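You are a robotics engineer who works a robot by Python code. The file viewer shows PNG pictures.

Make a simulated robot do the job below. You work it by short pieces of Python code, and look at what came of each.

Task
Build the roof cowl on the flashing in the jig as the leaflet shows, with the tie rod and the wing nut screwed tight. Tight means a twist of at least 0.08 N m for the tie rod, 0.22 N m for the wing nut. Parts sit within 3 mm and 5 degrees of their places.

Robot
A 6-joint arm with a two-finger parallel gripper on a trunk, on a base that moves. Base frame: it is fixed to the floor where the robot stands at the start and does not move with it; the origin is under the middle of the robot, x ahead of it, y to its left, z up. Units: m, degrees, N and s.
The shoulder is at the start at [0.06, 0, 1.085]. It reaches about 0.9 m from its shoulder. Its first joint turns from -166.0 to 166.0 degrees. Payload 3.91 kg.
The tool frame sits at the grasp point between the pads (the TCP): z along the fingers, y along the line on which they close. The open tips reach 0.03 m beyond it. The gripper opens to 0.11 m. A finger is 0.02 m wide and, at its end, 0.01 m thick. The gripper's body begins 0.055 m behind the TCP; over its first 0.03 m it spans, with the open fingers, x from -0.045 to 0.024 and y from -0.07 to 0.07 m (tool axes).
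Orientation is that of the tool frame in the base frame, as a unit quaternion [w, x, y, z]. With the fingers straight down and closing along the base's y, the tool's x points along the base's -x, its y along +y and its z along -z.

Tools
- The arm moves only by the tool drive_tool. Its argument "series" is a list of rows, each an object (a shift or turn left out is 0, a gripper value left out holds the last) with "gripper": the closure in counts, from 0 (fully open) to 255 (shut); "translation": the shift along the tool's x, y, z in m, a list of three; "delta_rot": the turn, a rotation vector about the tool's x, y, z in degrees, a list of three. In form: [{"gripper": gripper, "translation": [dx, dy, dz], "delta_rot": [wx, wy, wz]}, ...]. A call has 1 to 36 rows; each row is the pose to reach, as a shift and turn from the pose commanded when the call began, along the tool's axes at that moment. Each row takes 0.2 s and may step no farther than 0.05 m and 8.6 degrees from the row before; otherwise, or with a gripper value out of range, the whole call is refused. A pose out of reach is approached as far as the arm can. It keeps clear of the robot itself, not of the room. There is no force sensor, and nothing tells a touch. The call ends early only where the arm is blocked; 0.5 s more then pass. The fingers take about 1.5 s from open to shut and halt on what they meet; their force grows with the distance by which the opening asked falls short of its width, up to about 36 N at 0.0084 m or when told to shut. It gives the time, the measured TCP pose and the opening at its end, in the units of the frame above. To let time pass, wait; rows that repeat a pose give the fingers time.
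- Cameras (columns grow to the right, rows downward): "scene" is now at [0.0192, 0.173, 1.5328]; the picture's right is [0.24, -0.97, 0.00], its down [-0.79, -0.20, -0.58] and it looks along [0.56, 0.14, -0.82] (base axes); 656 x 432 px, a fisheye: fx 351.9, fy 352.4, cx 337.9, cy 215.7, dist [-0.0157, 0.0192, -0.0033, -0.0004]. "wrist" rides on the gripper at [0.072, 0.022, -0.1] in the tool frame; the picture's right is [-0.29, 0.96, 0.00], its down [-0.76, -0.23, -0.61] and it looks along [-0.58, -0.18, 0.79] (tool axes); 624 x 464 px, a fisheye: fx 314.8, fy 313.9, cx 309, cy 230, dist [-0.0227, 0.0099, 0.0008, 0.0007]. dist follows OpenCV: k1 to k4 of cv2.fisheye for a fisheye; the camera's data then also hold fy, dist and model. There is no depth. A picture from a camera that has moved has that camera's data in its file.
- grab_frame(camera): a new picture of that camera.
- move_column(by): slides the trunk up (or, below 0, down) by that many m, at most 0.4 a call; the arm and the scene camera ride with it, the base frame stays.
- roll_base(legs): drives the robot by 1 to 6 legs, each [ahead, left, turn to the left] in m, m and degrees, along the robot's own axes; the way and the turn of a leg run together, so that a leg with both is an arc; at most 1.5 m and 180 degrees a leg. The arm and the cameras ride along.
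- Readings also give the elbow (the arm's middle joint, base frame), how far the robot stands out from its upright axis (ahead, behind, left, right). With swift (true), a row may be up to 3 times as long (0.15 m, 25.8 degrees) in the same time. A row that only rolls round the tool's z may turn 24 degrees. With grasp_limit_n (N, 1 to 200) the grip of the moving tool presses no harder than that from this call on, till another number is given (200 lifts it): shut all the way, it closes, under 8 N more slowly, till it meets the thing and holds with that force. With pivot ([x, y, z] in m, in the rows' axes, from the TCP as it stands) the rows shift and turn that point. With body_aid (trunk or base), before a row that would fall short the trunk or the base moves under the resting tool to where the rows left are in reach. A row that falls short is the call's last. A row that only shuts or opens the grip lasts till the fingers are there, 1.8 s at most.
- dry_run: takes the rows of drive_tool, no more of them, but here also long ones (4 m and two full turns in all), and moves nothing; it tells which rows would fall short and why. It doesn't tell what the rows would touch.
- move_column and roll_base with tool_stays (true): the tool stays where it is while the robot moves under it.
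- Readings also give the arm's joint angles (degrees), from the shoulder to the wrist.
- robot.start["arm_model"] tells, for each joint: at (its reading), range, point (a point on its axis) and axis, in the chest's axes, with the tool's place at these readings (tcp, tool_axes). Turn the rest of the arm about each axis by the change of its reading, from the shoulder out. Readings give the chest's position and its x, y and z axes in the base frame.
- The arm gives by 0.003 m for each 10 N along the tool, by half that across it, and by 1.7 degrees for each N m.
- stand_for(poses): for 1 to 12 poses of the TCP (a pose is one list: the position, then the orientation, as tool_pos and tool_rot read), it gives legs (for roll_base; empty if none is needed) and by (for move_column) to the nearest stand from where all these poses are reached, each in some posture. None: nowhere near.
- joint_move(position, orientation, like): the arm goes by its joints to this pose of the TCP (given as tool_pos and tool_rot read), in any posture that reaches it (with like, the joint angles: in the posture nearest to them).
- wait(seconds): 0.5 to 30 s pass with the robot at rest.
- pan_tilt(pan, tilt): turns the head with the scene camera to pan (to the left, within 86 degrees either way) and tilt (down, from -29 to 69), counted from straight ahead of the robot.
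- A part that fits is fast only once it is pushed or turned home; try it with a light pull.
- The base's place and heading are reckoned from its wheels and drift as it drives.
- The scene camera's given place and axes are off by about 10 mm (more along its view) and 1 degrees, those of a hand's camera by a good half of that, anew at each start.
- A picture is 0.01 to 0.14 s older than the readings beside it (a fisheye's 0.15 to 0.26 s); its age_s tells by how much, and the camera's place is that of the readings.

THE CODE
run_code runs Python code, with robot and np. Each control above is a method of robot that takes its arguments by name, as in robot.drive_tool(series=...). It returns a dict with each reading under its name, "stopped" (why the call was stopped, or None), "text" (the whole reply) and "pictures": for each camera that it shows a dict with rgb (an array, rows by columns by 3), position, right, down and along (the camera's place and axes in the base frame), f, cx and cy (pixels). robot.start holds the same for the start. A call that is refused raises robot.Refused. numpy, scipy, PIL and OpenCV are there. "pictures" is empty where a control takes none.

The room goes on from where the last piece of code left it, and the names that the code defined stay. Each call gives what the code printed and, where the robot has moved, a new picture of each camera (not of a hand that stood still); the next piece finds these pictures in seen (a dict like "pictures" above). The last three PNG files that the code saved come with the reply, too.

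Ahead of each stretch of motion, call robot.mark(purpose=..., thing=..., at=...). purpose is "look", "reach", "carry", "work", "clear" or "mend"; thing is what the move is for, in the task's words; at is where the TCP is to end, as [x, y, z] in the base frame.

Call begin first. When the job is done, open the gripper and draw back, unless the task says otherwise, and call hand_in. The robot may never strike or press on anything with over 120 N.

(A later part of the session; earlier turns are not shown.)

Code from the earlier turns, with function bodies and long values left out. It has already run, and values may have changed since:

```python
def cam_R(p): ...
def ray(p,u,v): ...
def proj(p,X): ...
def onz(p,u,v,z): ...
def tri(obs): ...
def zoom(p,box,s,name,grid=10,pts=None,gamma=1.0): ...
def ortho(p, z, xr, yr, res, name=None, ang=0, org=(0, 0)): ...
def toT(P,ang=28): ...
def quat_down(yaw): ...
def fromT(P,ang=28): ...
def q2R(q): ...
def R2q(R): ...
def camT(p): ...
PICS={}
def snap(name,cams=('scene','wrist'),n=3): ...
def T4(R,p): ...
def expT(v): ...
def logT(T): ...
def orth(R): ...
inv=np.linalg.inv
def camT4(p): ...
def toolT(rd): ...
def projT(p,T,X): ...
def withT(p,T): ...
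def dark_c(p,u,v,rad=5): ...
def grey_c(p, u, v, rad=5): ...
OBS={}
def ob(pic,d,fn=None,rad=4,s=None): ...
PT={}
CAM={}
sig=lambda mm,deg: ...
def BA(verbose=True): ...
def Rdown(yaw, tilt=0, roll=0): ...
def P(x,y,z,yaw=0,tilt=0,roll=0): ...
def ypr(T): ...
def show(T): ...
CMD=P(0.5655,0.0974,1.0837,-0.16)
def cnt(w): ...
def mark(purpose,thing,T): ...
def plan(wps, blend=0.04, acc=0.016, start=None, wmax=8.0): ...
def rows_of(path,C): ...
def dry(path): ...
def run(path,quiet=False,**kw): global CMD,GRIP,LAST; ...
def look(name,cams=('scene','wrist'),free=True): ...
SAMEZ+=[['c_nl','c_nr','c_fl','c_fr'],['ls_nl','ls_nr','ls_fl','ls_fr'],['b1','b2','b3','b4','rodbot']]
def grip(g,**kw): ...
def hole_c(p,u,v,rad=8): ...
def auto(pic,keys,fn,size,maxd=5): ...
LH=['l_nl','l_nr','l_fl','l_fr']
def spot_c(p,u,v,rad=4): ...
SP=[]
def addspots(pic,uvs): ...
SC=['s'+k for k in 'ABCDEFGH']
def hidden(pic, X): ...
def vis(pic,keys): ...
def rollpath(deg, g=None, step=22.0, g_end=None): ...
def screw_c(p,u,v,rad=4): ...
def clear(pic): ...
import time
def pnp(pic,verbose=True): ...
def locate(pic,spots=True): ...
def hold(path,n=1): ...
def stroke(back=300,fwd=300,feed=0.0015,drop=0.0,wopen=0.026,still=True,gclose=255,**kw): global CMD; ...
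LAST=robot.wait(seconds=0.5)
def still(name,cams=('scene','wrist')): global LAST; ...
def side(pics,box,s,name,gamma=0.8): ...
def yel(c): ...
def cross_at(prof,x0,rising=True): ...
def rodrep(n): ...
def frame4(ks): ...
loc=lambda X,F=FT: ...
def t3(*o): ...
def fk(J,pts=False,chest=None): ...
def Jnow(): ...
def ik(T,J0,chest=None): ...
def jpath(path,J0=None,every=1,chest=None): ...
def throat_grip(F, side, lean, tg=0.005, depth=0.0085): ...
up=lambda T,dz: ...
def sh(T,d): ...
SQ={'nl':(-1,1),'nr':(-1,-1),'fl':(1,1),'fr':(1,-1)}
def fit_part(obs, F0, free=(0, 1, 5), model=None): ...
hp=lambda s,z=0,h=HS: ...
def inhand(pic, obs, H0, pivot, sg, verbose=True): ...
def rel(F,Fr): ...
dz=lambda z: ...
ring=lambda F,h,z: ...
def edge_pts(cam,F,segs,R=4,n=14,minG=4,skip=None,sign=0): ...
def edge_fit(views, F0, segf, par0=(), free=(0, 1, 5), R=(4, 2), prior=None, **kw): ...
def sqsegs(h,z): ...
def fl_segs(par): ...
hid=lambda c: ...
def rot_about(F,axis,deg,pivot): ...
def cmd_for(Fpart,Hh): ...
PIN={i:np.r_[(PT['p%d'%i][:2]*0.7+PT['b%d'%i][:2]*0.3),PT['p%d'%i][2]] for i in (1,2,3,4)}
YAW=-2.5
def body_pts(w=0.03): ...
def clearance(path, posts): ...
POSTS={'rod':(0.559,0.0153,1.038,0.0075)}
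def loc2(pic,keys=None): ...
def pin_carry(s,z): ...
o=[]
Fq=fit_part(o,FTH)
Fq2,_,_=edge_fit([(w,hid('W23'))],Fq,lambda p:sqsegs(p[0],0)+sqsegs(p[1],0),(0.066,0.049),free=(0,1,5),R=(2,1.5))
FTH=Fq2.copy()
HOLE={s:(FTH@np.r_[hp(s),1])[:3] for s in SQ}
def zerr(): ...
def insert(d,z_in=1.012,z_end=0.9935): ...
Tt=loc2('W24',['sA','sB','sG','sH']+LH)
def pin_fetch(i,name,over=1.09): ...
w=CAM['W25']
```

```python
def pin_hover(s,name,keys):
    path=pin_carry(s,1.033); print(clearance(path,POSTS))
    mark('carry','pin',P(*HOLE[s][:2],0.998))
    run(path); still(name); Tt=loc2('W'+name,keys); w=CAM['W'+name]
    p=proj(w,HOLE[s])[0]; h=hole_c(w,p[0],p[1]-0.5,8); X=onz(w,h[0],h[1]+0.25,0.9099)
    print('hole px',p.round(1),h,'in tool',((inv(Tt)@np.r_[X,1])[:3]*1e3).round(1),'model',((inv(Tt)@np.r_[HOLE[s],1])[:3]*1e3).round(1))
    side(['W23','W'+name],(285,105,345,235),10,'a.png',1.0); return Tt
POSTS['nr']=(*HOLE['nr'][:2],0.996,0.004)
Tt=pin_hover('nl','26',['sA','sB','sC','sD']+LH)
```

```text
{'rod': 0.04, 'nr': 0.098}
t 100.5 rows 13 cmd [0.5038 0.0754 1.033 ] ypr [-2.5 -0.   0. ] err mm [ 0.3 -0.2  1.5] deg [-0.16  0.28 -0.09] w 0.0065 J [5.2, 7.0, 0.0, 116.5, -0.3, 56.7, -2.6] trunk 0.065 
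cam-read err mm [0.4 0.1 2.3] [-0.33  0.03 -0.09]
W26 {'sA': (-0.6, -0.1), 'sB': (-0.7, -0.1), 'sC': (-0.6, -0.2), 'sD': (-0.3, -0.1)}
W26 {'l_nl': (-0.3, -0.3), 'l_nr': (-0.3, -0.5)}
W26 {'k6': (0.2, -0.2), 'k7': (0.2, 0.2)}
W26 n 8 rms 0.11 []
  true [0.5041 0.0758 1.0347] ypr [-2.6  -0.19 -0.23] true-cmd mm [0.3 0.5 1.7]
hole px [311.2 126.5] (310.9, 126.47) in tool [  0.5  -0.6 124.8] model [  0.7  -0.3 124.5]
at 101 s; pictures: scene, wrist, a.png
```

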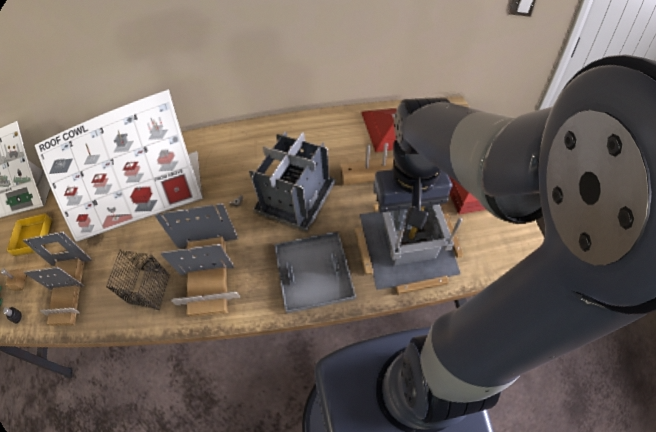

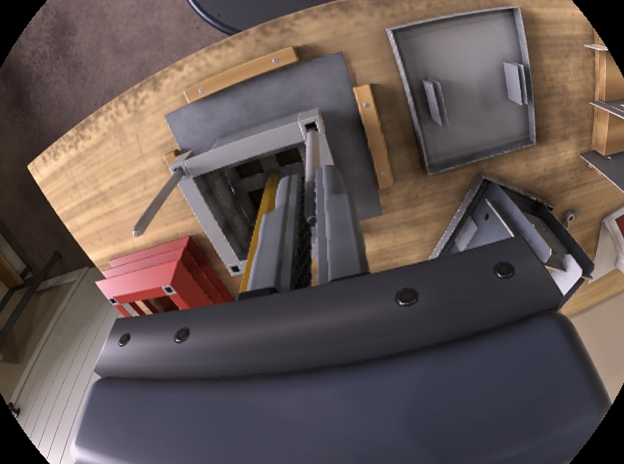

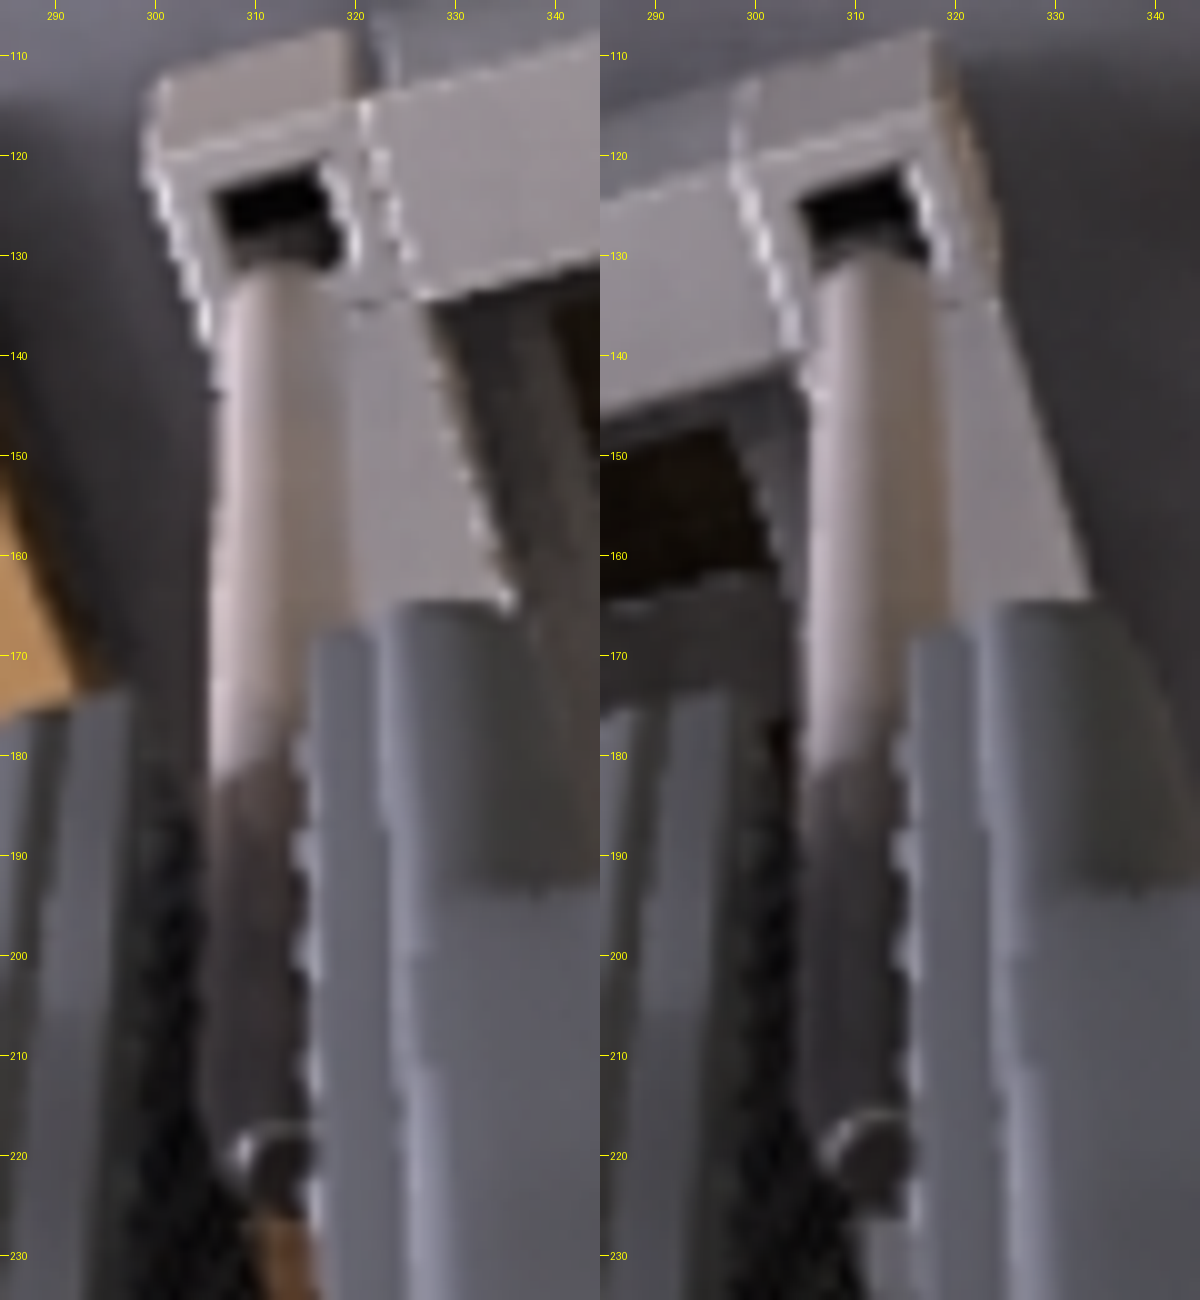

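```python
ok=insert([0.0,-0.0009],z_end=0.9945); print(ok,toolT(LAST)[2,3])
if ok and abs(toolT(LAST)[2,3]-1.0003)<0.0025:
    POSTS['nl']=(*HOLE['nl'][:2],0.996,0.004)
    pin_fetch(3,'27')
    w=CAM['W27']
    zoom(w,(120,90,460,310),4,'a.png',pts=proj(w,[PT[k] for k in PT if k[0] in 'pbc']),grid=20,gamma=0.8)
```

```text
t 102.1 rows 4 cmd [0.5037 0.0745 1.012 ] ypr [-2.5 -0.   0. ] err mm [0.2 1.4 0.9] deg [ 0.06  0.22 -0.09] w 0.0065 J [5.8, 9.6, 0.0, 118.4, 0.0, 52.1, -3.3] trunk 0.065 
t 103.0 rows 3 cmd [0.5037 0.0745 0.9945] ypr [-2.5 -0.   0. ] err mm [-0.1  0.   5.9] deg [ 0.2   0.3  -0.07] w 0.0065 J [5.9, 11.7, 0.0, 119.2, 0.1, 49.3, -3.5] trunk 0.065 
True 1.0004
{'rod': 0.024, 'nr': 0.104, 'nl': 0.055}
t 108.5 rows 18 cmd [0.7802 0.019  0.936 ] ypr [-2.5 -0.   0. ] err mm [-0.9 -0.9 -0.6] deg [ 0.05 -0.25 -0.09] w 0.0067 J [8.7, 53.4, 0.0, 64.7, 0.1, 61.7, -6.3] trunk 0.065 
cam-read err mm [-1.  -2.5  0.1] [ 0.02 -0.32  0.06]
W27 {}
W27 {'l_fl': (-0.8, 0.3), 'l_fr': (-0.4, 0.0)}
W27 {'k2': (-0.0, 0.6), 'k3': (0.8, 1.0), 'k4': (0.8, 0.8), 'k5': (-0.2, 0.2)}
W27 n 6 rms 0.19 []
  true [0.7793 0.0182 0.9345] ypr [-2.51  0.2  -0.01] true-cmd mm [-0.9 -0.8 -1.5]
pin in tool [0.0012 0.0008 0.0038] [0.002  0.0001 0.0808]
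at 109 s; pictures: scene, wrist, a.png
```

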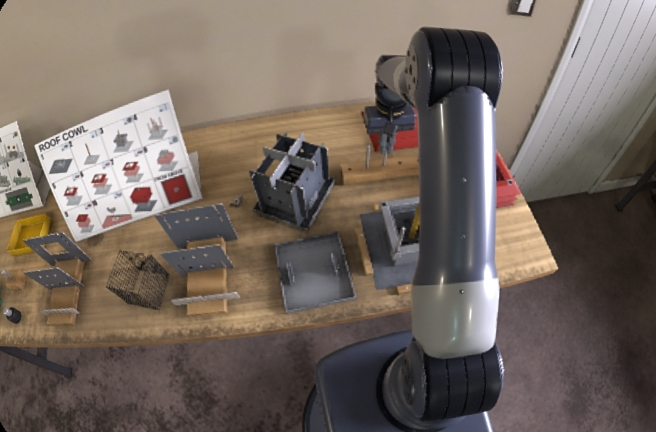

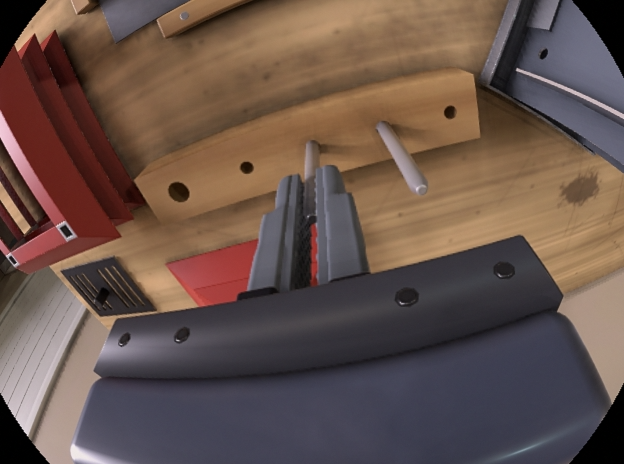

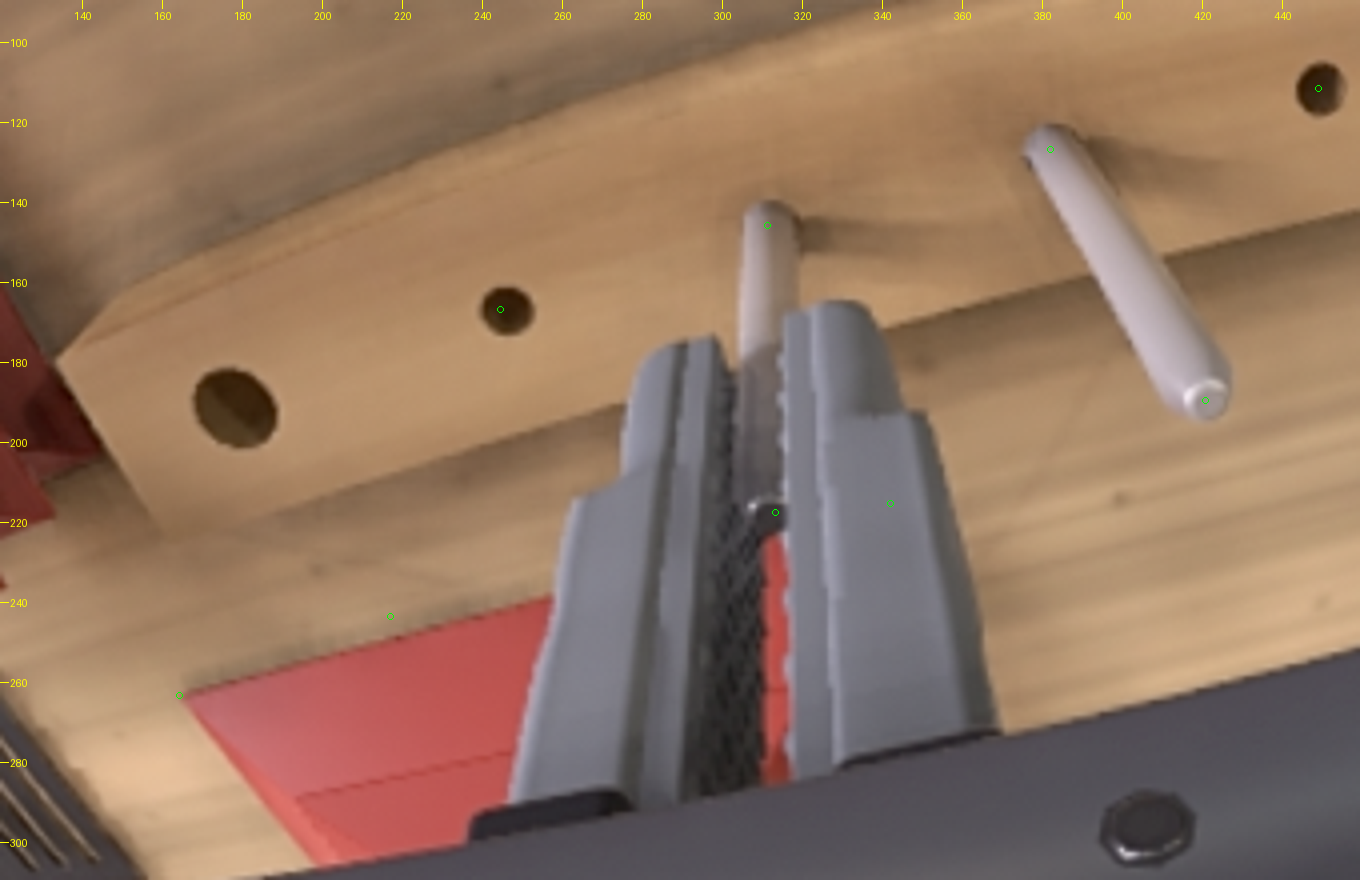

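```python
Tt=pin_hover('fr','28',['sA','sG','sH','sD','sE']+LH)
```

```text
{'rod': 0.055, 'nr': 0.103, 'nl': 0.14}
t 111.1 rows 11 cmd [ 0.6138 -0.0463  1.033 ] ypr [-2.5 -0.   0. ] err mm [ 0.8 -1.4  0.7] deg [-0.05  0.25 -0.07] w 0.0067 J [21.2, 26.0, 0.0, 92.3, 0.0, 61.7, -18.7] trunk 0.065 
cam-read err mm [ 0.5 -1.2 -0.8] [ 0.1   0.05 -0.04]
W28 {'sD': (0.2, 1.0), 'sE': (0.1, 0.9), 'sG': (0.3, 1.0), 'sH': (0.1, 1.1)}
W28 {'l_nl': (0.5, 1.1), 'l_nr': (0.4, 0.8), 'l_fr': (0.3, 0.6)}
W28 {'k6': (0.3, 0.1), 'k7': (0.4, 0.3)}
W28 n 9 rms 0.12 []
  true [ 0.6137 -0.0475  1.0334] ypr [-2.6  -0.17  0.  ] true-cmd mm [-0.1 -1.2  0.4]
hole px [313.  127.1] (314.65, 126.44) in tool [  0.2   2.1 123.5] model [  0.3   0.9 123.2]
at 112 s; pictures: scene, wrist, a.png
```

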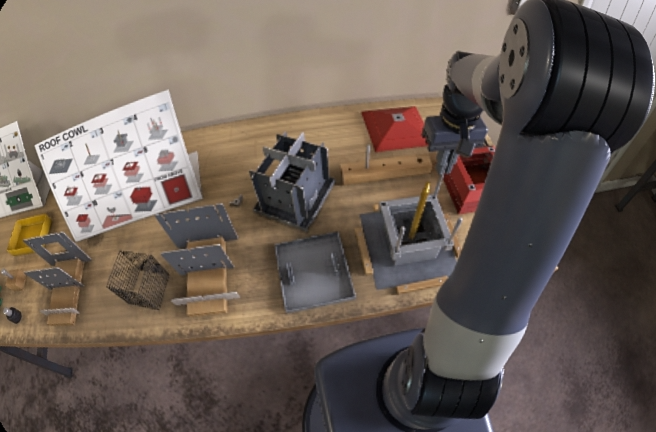

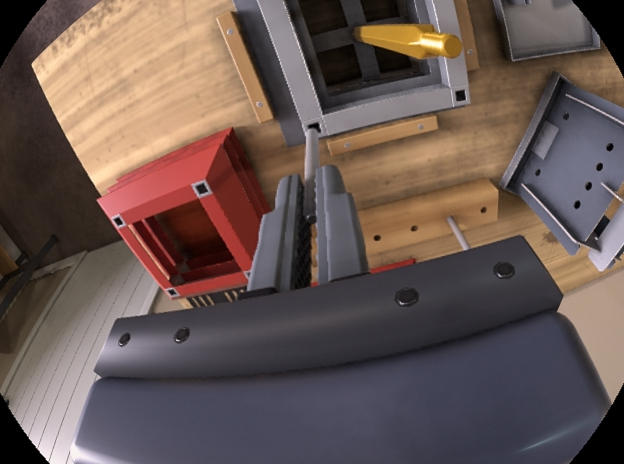

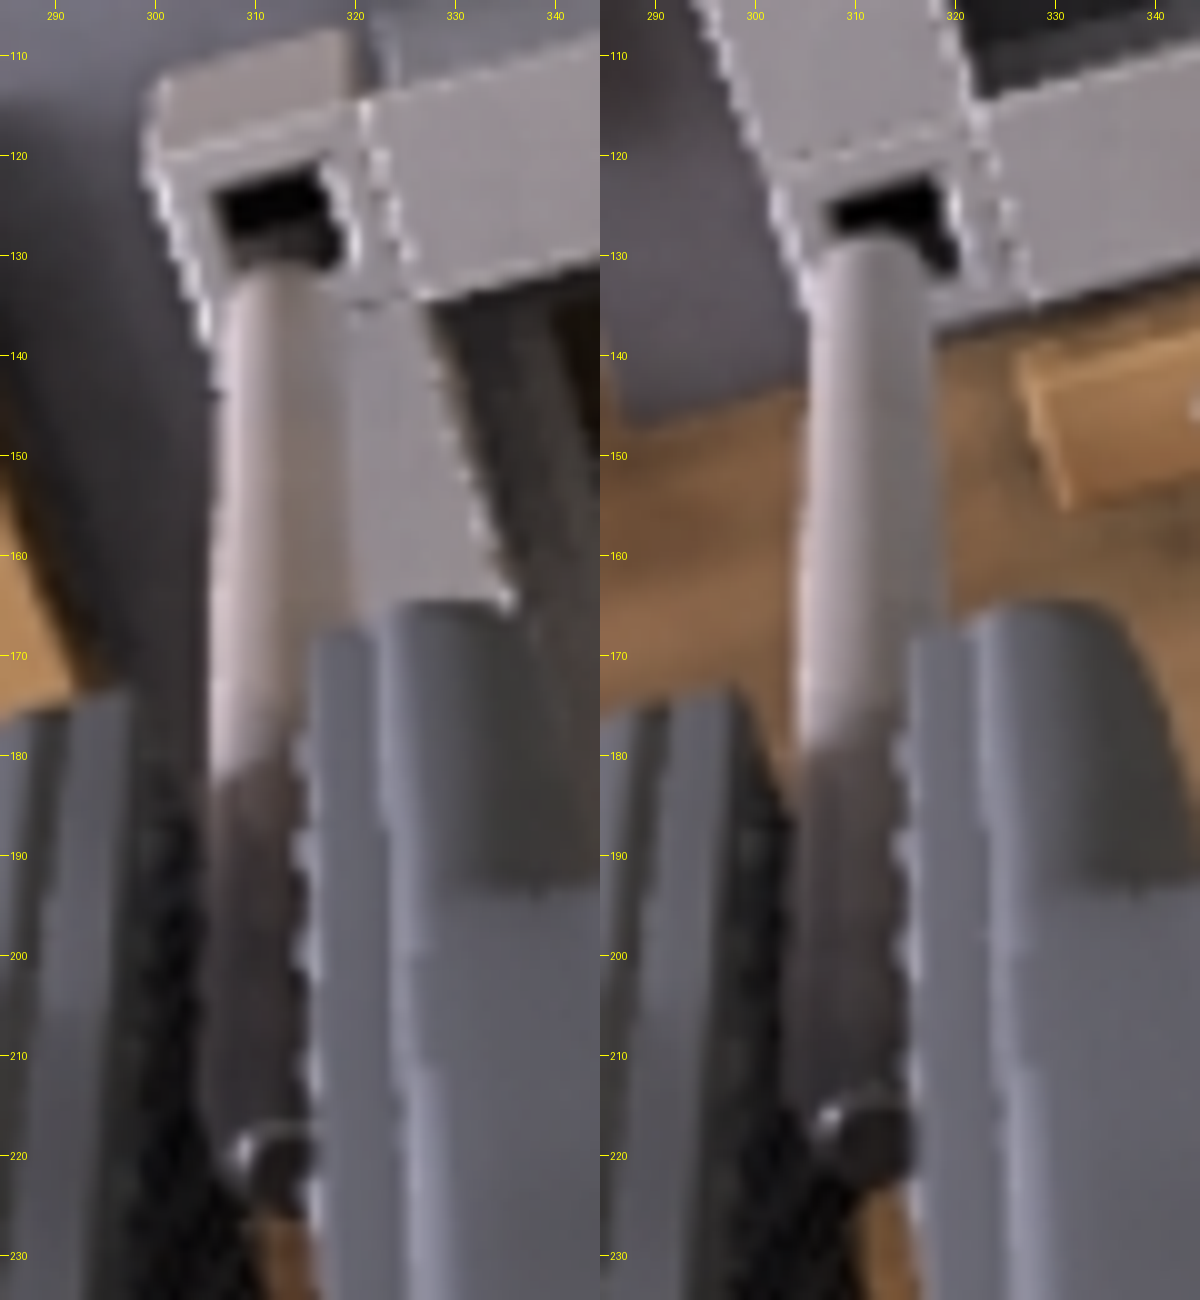

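```python
ok=insert([-0.0020,0.0013],z_end=0.9945); print(ok,toolT(LAST)[2,3])
if ok and abs(toolT(LAST)[2,3]-0.9998)<0.0025:
    POSTS['fr']=(*HOLE['fr'][:2],0.996,0.004)
    pin_fetch(2,'29',over=1.055)
    w=CAM['W29']
    zoom(w,(120,90,460,310),4,'a.png',pts=proj(w,[PT[k] for k in PT if k[0] in 'pbc']),grid=20,gamma=0.8)
```

```text
t 112.8 rows 4 cmd [ 0.6159 -0.045   1.012 ] ypr [-2.5 -0.   0. ] err mm [-0.4 -1.   0.6] deg [ 0.14  0.08 -0.07] w 0.0067 J [21.0, 28.1, 0.0, 93.6, 0.1, 58.4, -18.6] trunk 0.065 
t 113.7 rows 3 cmd [ 0.6159 -0.045   0.9945] ypr [-2.5 -0.   0. ] err mm [-1.4 -0.7  4.9] deg [ 0.03  0.11 -0.21] w 0.0067 J [21.0, 29.4, 0.0, 94.4, 0.0, 56.1, -18.5] trunk 0.065 
True 0.9994
{'rod': 0.072, 'nr': 0.137, 'nl': 0.153, 'fr': 0.032}
t 117.8 rows 14 cmd [0.7813 0.0639 0.936 ] ypr [-2.5 -0.   0. ] err mm [-0.1  0.9  1.4] deg [-0.05  0.25 -0.07] w 0.0065 J [3.8, 53.0, 0.0, 65.5, -0.1, 61.7, -1.3] trunk 0.065 
cam-read err mm [ 0.7 -1.1  0.1] [-0.24 -0.02 -0.03]
W29 {}
W29 {'l_fl': (0.6, 2.1)}
W29 {'k3': (0.3, 1.3), 'k4': (0.2, 1.4), 'k5': (0.2, 0.4)}
W29 n 4 rms 0.12 []
  true [0.7798 0.0641 0.9359] ypr [-2.56 -0.27 -0.13] true-cmd mm [-1.5  0.3 -0.1]
pin in tool [ 0.0006 -0.0003  0.0052] [ 0.0005 -0.0005  0.0822]
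at 118 s; pictures: scene, wrist, a.png
```

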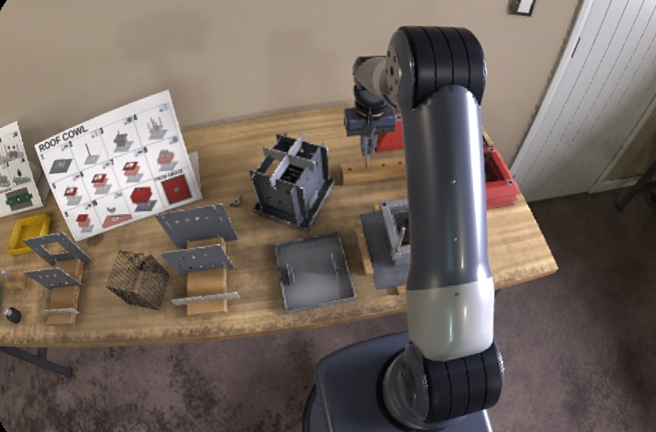

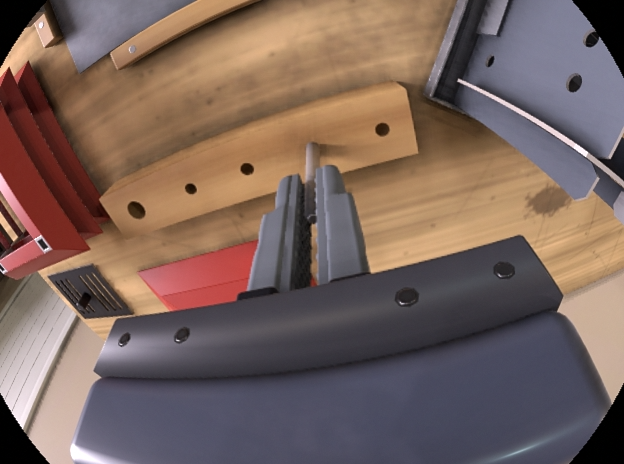

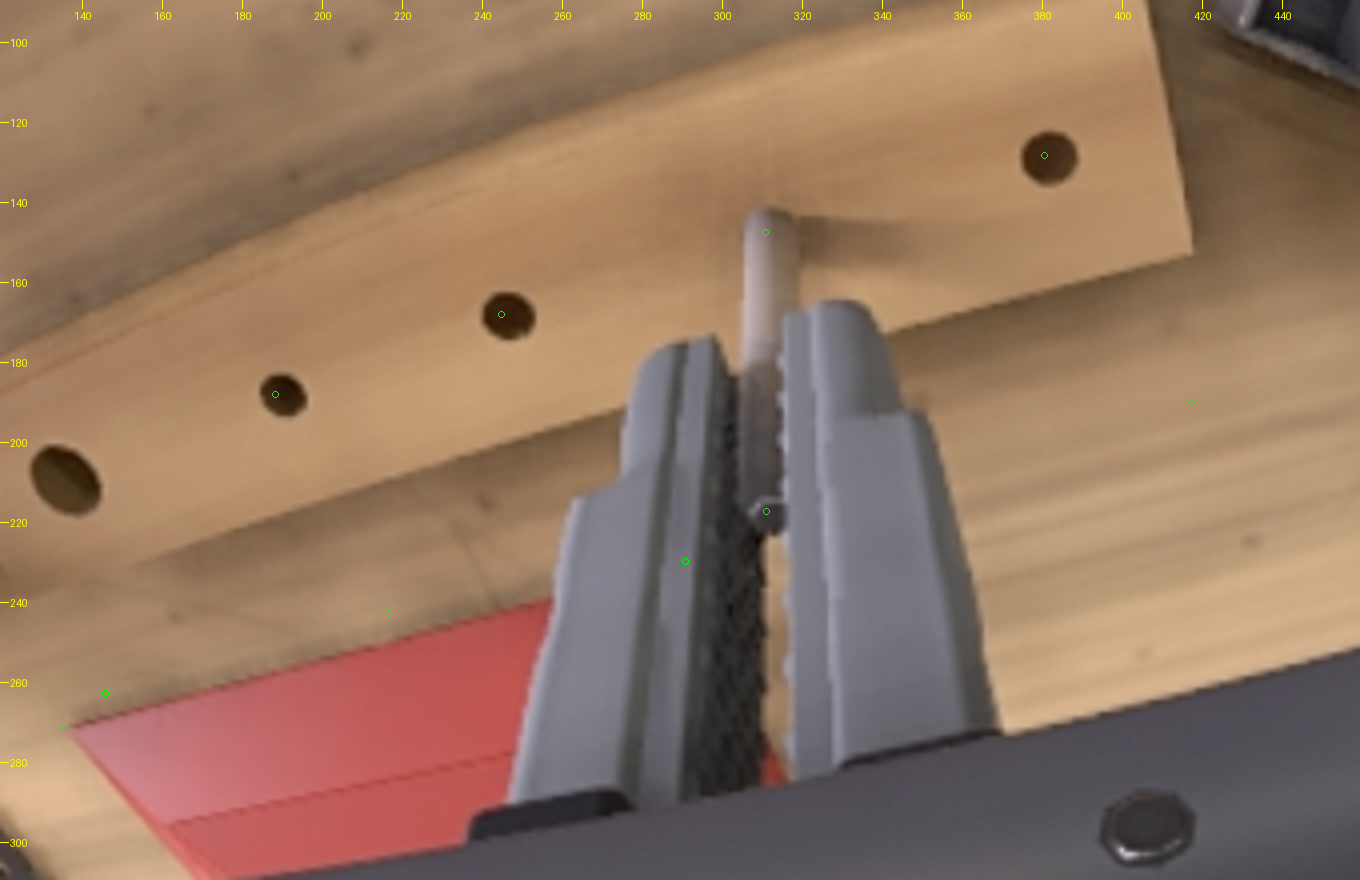

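```python
def blob_c(p,u,v,rad=8):
    return hole_c(p,u,v,rad)
RH={}
for k,b in (('h4','b4'),('h3','b3'),('h2','b2'),('h1','b1'),('h0','rodbot')): PT[k]=PT[b]+[0.0004,0.0006,0]; OBS[k]={}
auto('W21',['h0'],hole_c,0.011,4); auto('W22',['h0'],hole_c,0.011,4)
auto('W25',['h0'],hole_c,0.011,4); auto('W25',['h4'],hole_c,0.007,4)
auto('W27',['h0'],hole_c,0.011,4); auto('W27',['h4','h1'],hole_c,0.007,4)
auto('W28',['h4','h3','h1'],hole_c,0.007,4)
auto('W29',['h0'],hole_c,0.011,4); auto('W29',['h4','h3','h1'],hole_c,0.007,4)
auto('W25',['sE','sF','sH'],screw_c,0.006,4); auto('W27',['sF'],screw_c,0.006,4); auto('W29',['sF','sH'],screw_c,0.006,4); auto('W28',['sF'],screw_c,0.006,4)
for k in ('b1','b2','b3','b4','rodbot'):
    for c in OBS[k]: OBS[k][c]=OBS[k][c][:2]+(1.5,)
SAMEZ.append(['h0','h1','h2','h3','h4'])
OBS.pop('h2'); PT.pop('h2')
for k in ('f_nl','f_nr','f_fl','f_fr','x_nl','x_nr','x_fl','x_fr','u_nl','u_nr','u_fl','u_fr'): pass
for c in ('W11','W16','W17','W19','W20','W24'): clear(c)
# more bench spots round the cap
addspots('W22',[(243.3,221.7),(448,204.3),(231,125.3)]); addspots('W29',[(240.7,215),(432.3,225),(405,253),(192.7,133.5)])
for c in ('W3','W4','W21','W22','W25','W27','W28','W29'): auto(c,[k for k in vis(c,SP[7:]) if c not in OBS[k]],spot_c,0.003,1.5)
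t0=time.time(); BA(False); print(time.time()-t0)
print('table',np.mean([PT[k] for k in SP if len(OBS[k])>1],0),'rack',PT['h0'],'screws',np.mean([PT[k] for k in SC],0))
for nm in 'tlfxc':
    F,y,a,b=frame4([nm+'_'+s for s in('nl','nr','fl','fr')]); print(nm,F[:3,3],round(y,2),round(a,4),round(b,4))
print(PT['caph'],PT['p1'])
```

```text
W21 {'h0': (-0.4, 0.2)}
W22 {'h0': (-0.4, 0.4)}
W25 {'h0': (0.3, 0.2)}
W25 {'h4': (0.9, 0.1)}
W27 {'h0': (-0.1, 0.3)}
W27 {'h4': (0.7, 0.0), 'h1': (-0.8, -0.2)}
W28 {'h4': (-0.0, 0.1), 'h3': (-0.4, 0.1), 'h1': (-0.5, 0.2)}
W29 {'h0': (0.2, 0.2)}
W29 {'h4': (1.1, 0.0), 'h3': (0.6, 0.1), 'h1': (0.1, 0.2)}
W25 {'sE': (0.4, 0.2), 'sF': (0.4, -0.2), 'sH': (0.0, 0.1)}
W27 {'sF': (-0.0, 0.1)}
W29 {'sF': (0.1, 0.1), 'sH': (-0.1, 0.6)}
W28 {'sF': (-0.0, -0.2)}
W3 {'k8': (0.1, 0.0), 'k9': (0.1, 0.1), 'k10': (0.2, 0.1), 'k11': (-0.0, -0.0), 'k12': (-0.0, 0.0), 'k13': (0.0, 0.0)}
W4 {'k8': (-0.1, 0.1), 'k9': (-0.0, 0.4), 'k10': (-0.2, -0.0), 'k11': (-0.2, -0.1), 'k12': (-0.0, 0.1), 'k13': (-0.3, -0.2)}
W21 {'k8': (-0.1, 0.0), 'k11': (-0.1, -0.1), 'k12': (-0.1, 0.1), 'k13': (0.0, 0.1)}
W22 {'k11': (-0.2, 0.1), 'k12': (0.0, 0.0), 'k13': (-0.1, 0.1)}
W25 {'k7': (0.2, 0.4), 'k9': (0.1, 0.9), 'k10': (0.1, 0.1), 'k13': (0.2, 0.1)}
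W27 {'k7': (-0.2, 0.0), 'k8': (-0.2, -0.0), 'k9': (-0.5, 0.1), 'k11': (0.2, 0.1), 'k12': (0.2, -0.0), 'k13': (-0.2, 0.0)}
W28 {}
W29 {'k7': (0.1, -0.2), 'k9': (-0.0, 0.4)}
cost 236.4 dof 650
X pos [ 0.0705  0.0213 -0.1016] d(mm,deg) [ 0.1438  2.1006 -1.0199] [ 0.4624 -0.4954 -0.0482] sd [0.3007 0.4385 0.7303] [0.0612 0.0569 0.0699]
S [-11.5788 -11.7563   7.6056] [-0.2104  0.3959  1.6332] B [ 0.0016 -0.0004  0.0001]
S0 rms 0.34 [ 0.1 -0.3 -0.2] [ 0.   -0.02 -0.04] []
S1 rms 0.42 [ 0.1  0.2 -0. ] [-0.05  0.03  0.11] []
S2 rms 0.38 [-0.1 -0.3  0.4] [ 0.02  0.   -0.02] []
S3 rms 0.28 [-0.3  0.2  0. ] [ 0.02 -0.   -0.  ] []
W0 rms 0.36 [-0.1  0.2  0.6] [ 0.04 -0.07  0.03] []
W14 rms 0.08 [-0.2  0.5  0.6] [ 0.01 -0.09 -0.03] []
W15 rms 0.11 [-0.9 -0.7  0.6] [ 0.11 -0.1  -0.02] []
W18 rms 0.07 [-0.4  0.   0.1] [ 0.02 -0.08  0.  ] []
W2 rms 0.24 [-0.6 -0.1 -0.7] [-0.04  0.08 -0.13] []
W21 rms 0.13 [-0.3 -0.1 -0.3] [-0.11 -0.07  0.11] []
W22 rms 0.08 [ 0.3 -0.6 -0.3] [ 0.03 -0.07 -0.02] []
W23 rms 0.06 [-1.  -0.6 -0.1] [ 0.05 -0.05 -0.06] []
W25 rms 0.14 [-0.3 -0.1  0.4] [ 0.07  0.03 -0.07] []
W26 rms 0.09 [-0.2  1.  -0.2] [ 0.04 -0.13 -0.06] []
W27 rms 0.11 [-0.7 -0.2  0.6] [ 0.04  0.01 -0.06] []
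W28 rms 0.09 [ 0.7  0.1 -0.1] [-0.    0.02 -0.03] []
W29 rms 0.08 [ 0.8 -1.   1.2] [ 0.04 -0.09  0.  ] []
W3 rms 0.24 [-2.8 -1.6 -0.9] [-0.1  -0.01 -0.17] []
W4 rms 0.20 [-0.2 -0.8 -1.3] [-0.02 -0.01  0.04] []
W6 rms 0.20 [ 0.2  0.3 -1.6] [ 0.03 -0.01 -0.01] []
9.410766839981079
table [0.8204 0.0025 0.8189] rack [ 0.7759 -0.0812  0.8537] screws [0.5587 0.0148 0.8311]
t [ 0.5144 -0.2141  0.9091] -1.35 0.1158 0.1162
l [ 0.6932 -0.2239  0.8909] -1.5 0.1158 0.1161
f [0.5585 0.0156 0.8207] -1.73 0.1984 0.1989
x [0.5588 0.0153 0.8508] 0.01 0.0165 0.0172
c [ 0.9464 -0.0767  0.8222] -1.18 0.184 0.1836
[ 0.9505 -0.0772  0.8575] [0.7813 0.1087 0.9316]
at 118 s; pictures: none, as the robot has not moved
```

```python
ZT=np.mean([PT[k][2] for k in SP if len(OBS[k])>1])
FC=frame4(['c_nl','c_nr','c_fl','c_fr'])[0]
def cap_segs(p):
    h,hs,zs,ht,zt=p
    S=sqsegs(h,0)+sqsegs(ht,zt)
    for s in SQ: S.append((hp(s,0,h),hp(s,zt,ht)))
    return S
def hidcap(c):
    def f(X):
        if c[0]=='W' and hidden(c,X): return True
        return False
    return f
views=[(CAM[c],hidcap(c)) for c in ('W3','W4','W21','W22','W25','W27','W29')]
FC2,pc,D=edge_fit(views,FC,cap_segs,(0.092,0.066,0.015,0.016,0.035),free=(0,1,2,5),R=(2.5,1.5),n=20,minG=3,prior=[.003,.003,.005,.03,.003,.003,.003,.003,.005])
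FC3,pc3,D=edge_fit(views,FC,cap_segs,pc,free=(0,1,2,3,4,5),R=(2.5,1.5),n=20,minG=3,prior=[.003,.003,.005,.03,.03,.03,.003,.003,.003,.003,.005])
print('table',ZT,'rim above table',FC2[2,3]-ZT)
seam=tri([(CAM['W3'],291,191.5),(CAM['W22'],233.7,283.3),(CAM['W27'],193,289.3),(CAM['W29'],162.5,295.3),(CAM['W25'],132.5,300.5)]); print('seam',(inv(FC2)@np.r_[seam[0],1])[:3],seam[1])
FL=frame4(LH)[0]
def lv_segs(p):
    hi,hm,ho,zo=p
    S=sqsegs(hi,0)+sqsegs(hm,0)+sqsegs(ho,zo)
    return S
views=[(CAM[c],hidcap(c)) for c in ('W2','W3','W4','W21','W22','W28','W26')]
FL2,pl,D=edge_fit(views,FL,lv_segs,(0.05,0.066,0.088,-0.019),free=(0,1,5),R=(2.5,1.5),n=14,minG=3)
for uv,c in (((259,126.3),'W3'),((263,119),'W3'),((265.5,113),'W3'),((244.3,169.7),'W4'),((249.5,156.7),'W4'),((254.3,146),'W4')):
    d=ray(CAM[c],*uv); o=CAM[c]['position']; q=(FL2@np.r_[hp('fl',0,pl[2]),1])[:2]; t=((q-o[:2])@d[:2])/(d[:2]@d[:2]); print(c,o+t*d)
zoom(PICS['W22'],(190,195,290,305),12,'a.png',gamma=0.8)
zoom(PICS['W4'],(380,140,470,260),11,'b.png',gamma=0.8)
zoom(PICS['W29'],(0,40,190,330),5,'c.png',gamma=0.7)
```

```text
edge fit [ 0.9471 -0.0766  0.8234] rpy [ 0.   0.  -1.3] par [0.0919 0.066  0.015  0.0163 0.0389] n 257 inl 206 med 0.19
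edge fit [ 0.9474 -0.0766  0.8226] rpy [-0.11  0.36 -1.32] par [0.0921 0.066  0.015  0.0164 0.0389] n 257 inl 206 med 0.15
table 0.8189167436008413 rim above table 0.004480747977316346
seam [-0.0658 -0.0658  0.0163] [array([-0.1, -0. ]), array([ 0.2, -0.3]), array([ 0.4, -0.4]), array([-1.3,  0.6]), array([0.7, 0. ])]
edge fit [ 0.6933 -0.2238  0.8909] rpy [ 0.    0.   -1.56] par [ 0.0498  0.066   0.088  -0.0182] n 791 inl 657 med 0.21
W3 [ 0.7835 -0.1384  0.8737]
W3 [ 0.7836 -0.1383  0.848 ]
W3 [ 0.7832 -0.1388  0.8249]
W4 [ 0.7835 -0.1384  0.8722]
W4 [ 0.7833 -0.1387  0.8483]
W4 [ 0.7833 -0.1387  0.8245]
at 118 s; pictures: a.png, b.png, c.png
```

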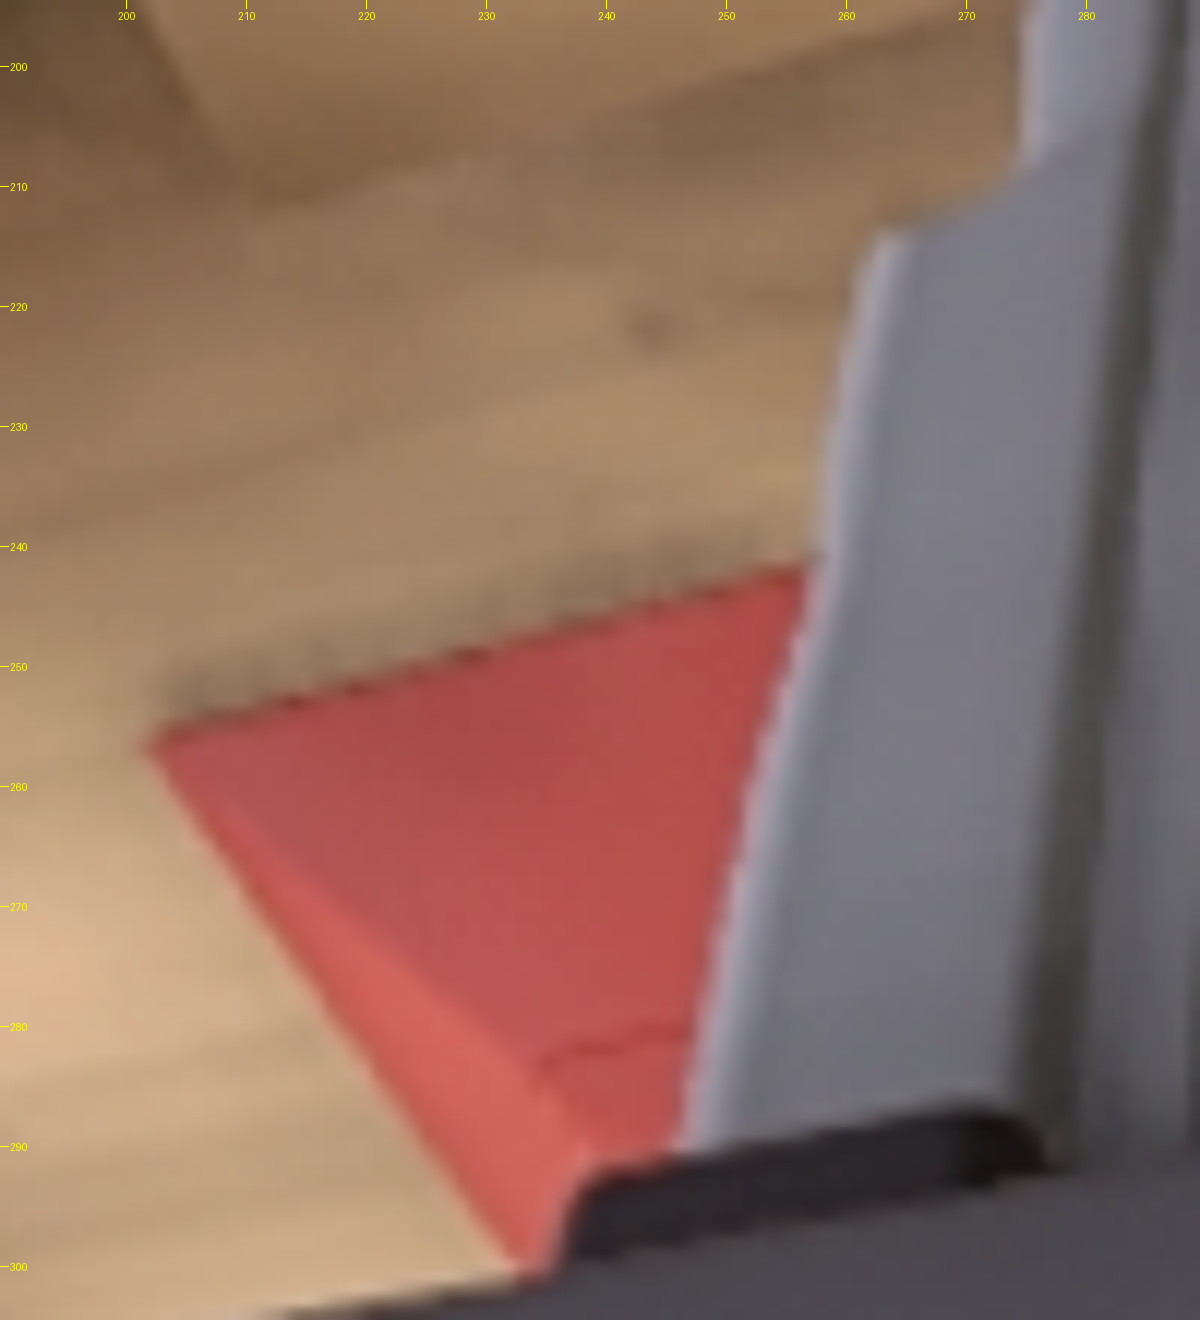

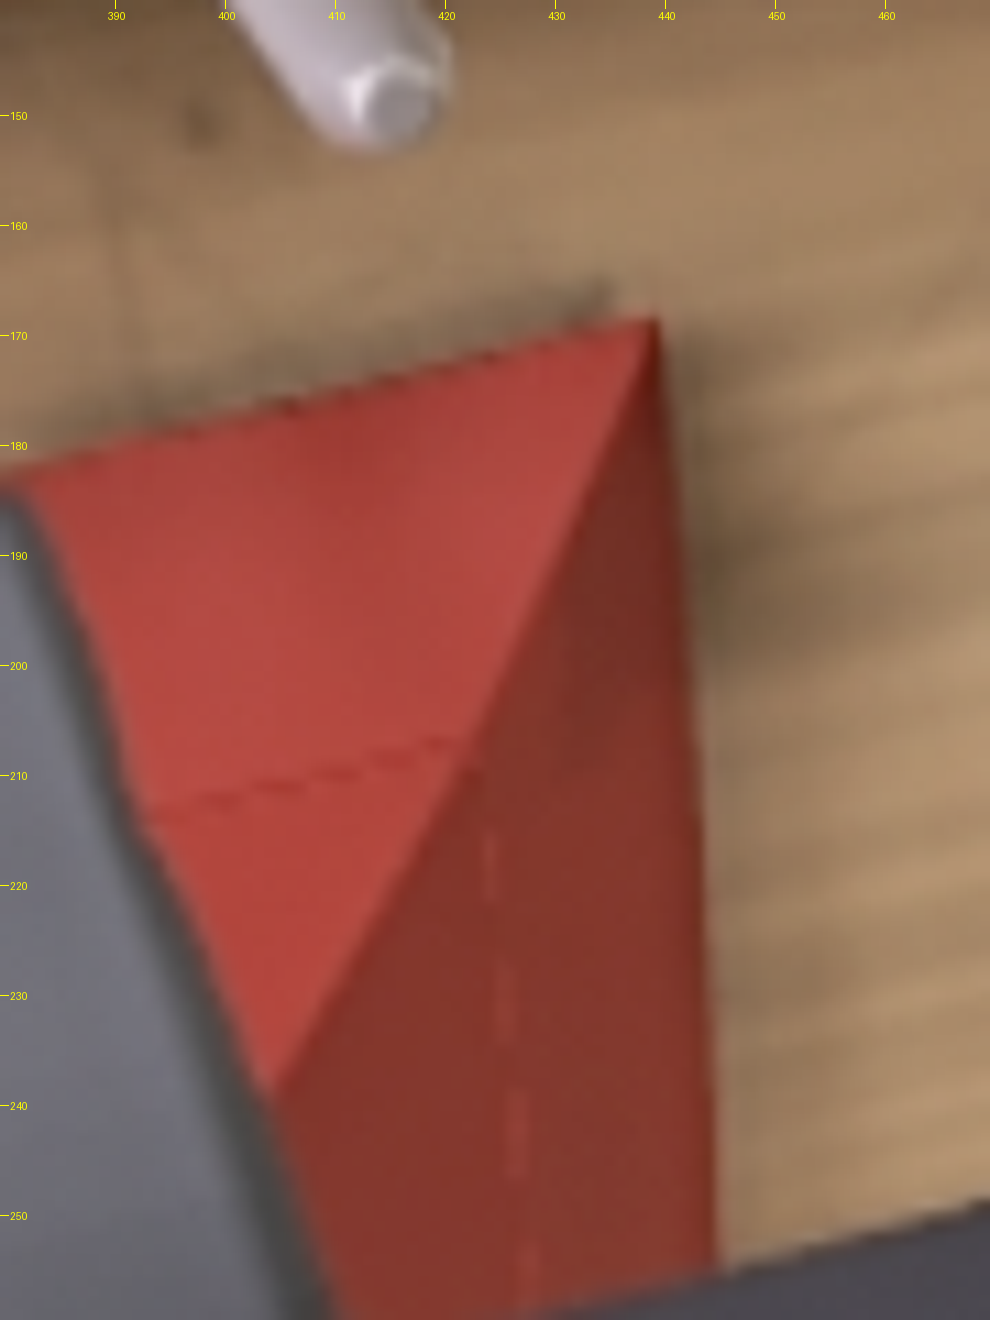

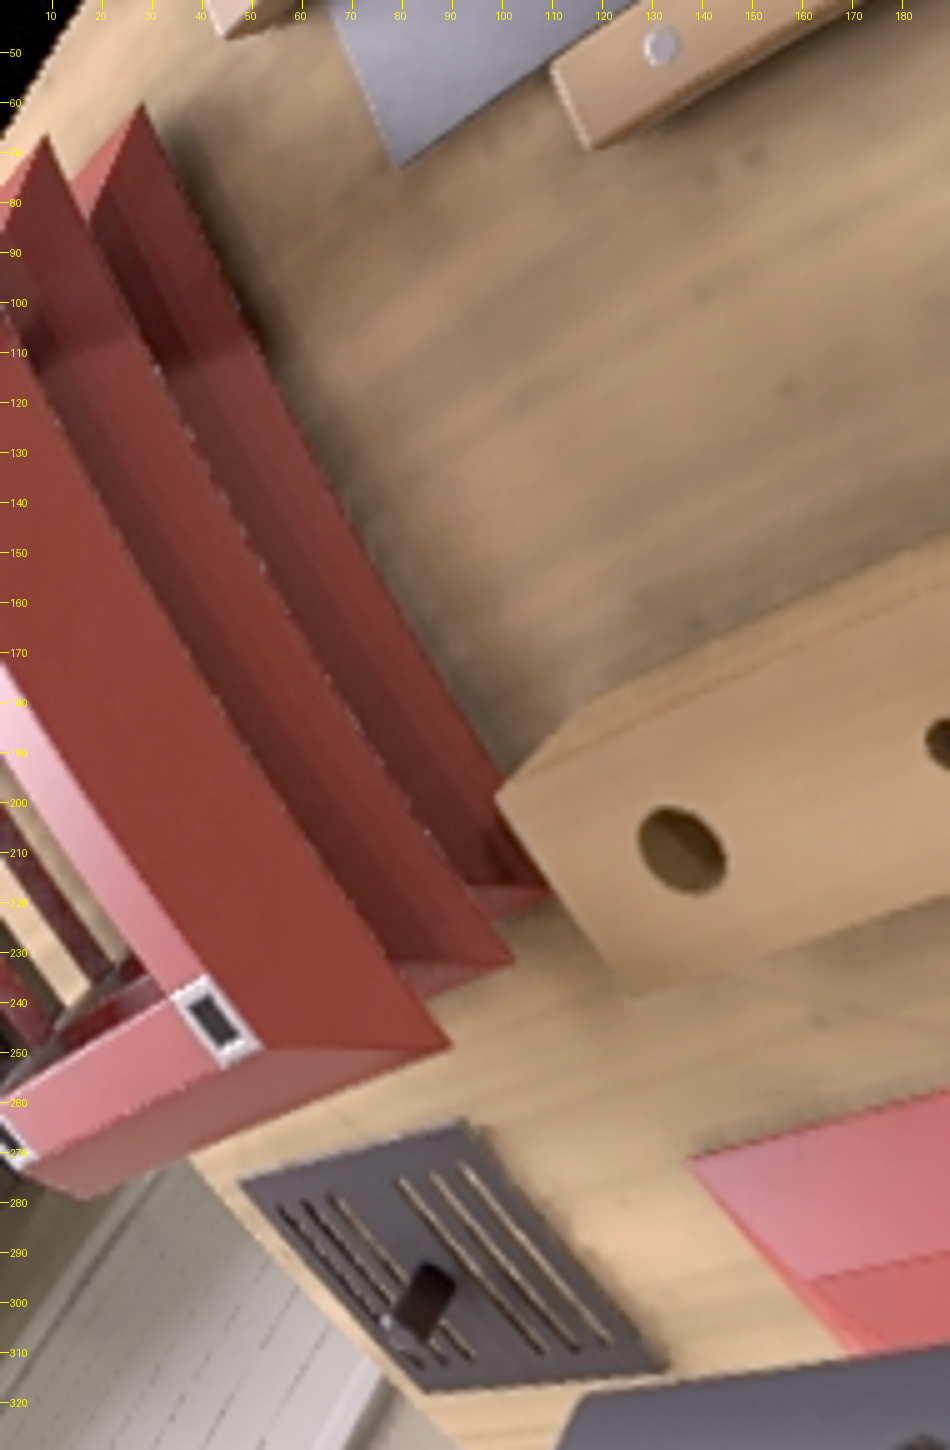

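```python
Tt=pin_hover('fl','30',['sB','sC','sD','sE','sF']+LH)
```

```text
{'rod': 0.054, 'nr': 0.141, 'nl': 0.103, 'fr': 0.098}
t 120.4 rows 11 cmd [0.6196 0.0696 1.033 ] ypr [-2.5 -0.   0. ] err mm [-0.9 -0.7  0.6] deg [-0.05  0.25 -0.07] w 0.0065 J [4.9, 23.1, 0.0, 96.6, -0.1, 60.4, -2.4] trunk 0.065 
cam-read err mm [-1.6 -1.2  0.3] [-0.11 -0.03 -0.  ]
W30 {'sD': (0.9, -0.2), 'sF': (0.5, -0.5)}
W30 {'l_nl': (0.5, -0.2), 'l_nr': (0.3, -0.2), 'l_fl': (0.5, -0.1), 'l_fr': (0.2, -0.2)}
W30 {'k6': (0.1, 0.0)}
W30 n 7 rms 0.09 []
  true [0.6185 0.0683 1.0337] ypr [-2.55 -0.05 -0.13] true-cmd mm [-1.1 -1.3  0.7]
hole px [313.7 127.6] (314.59, 126.97) in tool [ -0.4   1.9 123.8] model [ -0.3   1.2 123.6]
at 121 s; pictures: scene, wrist, a.png
```

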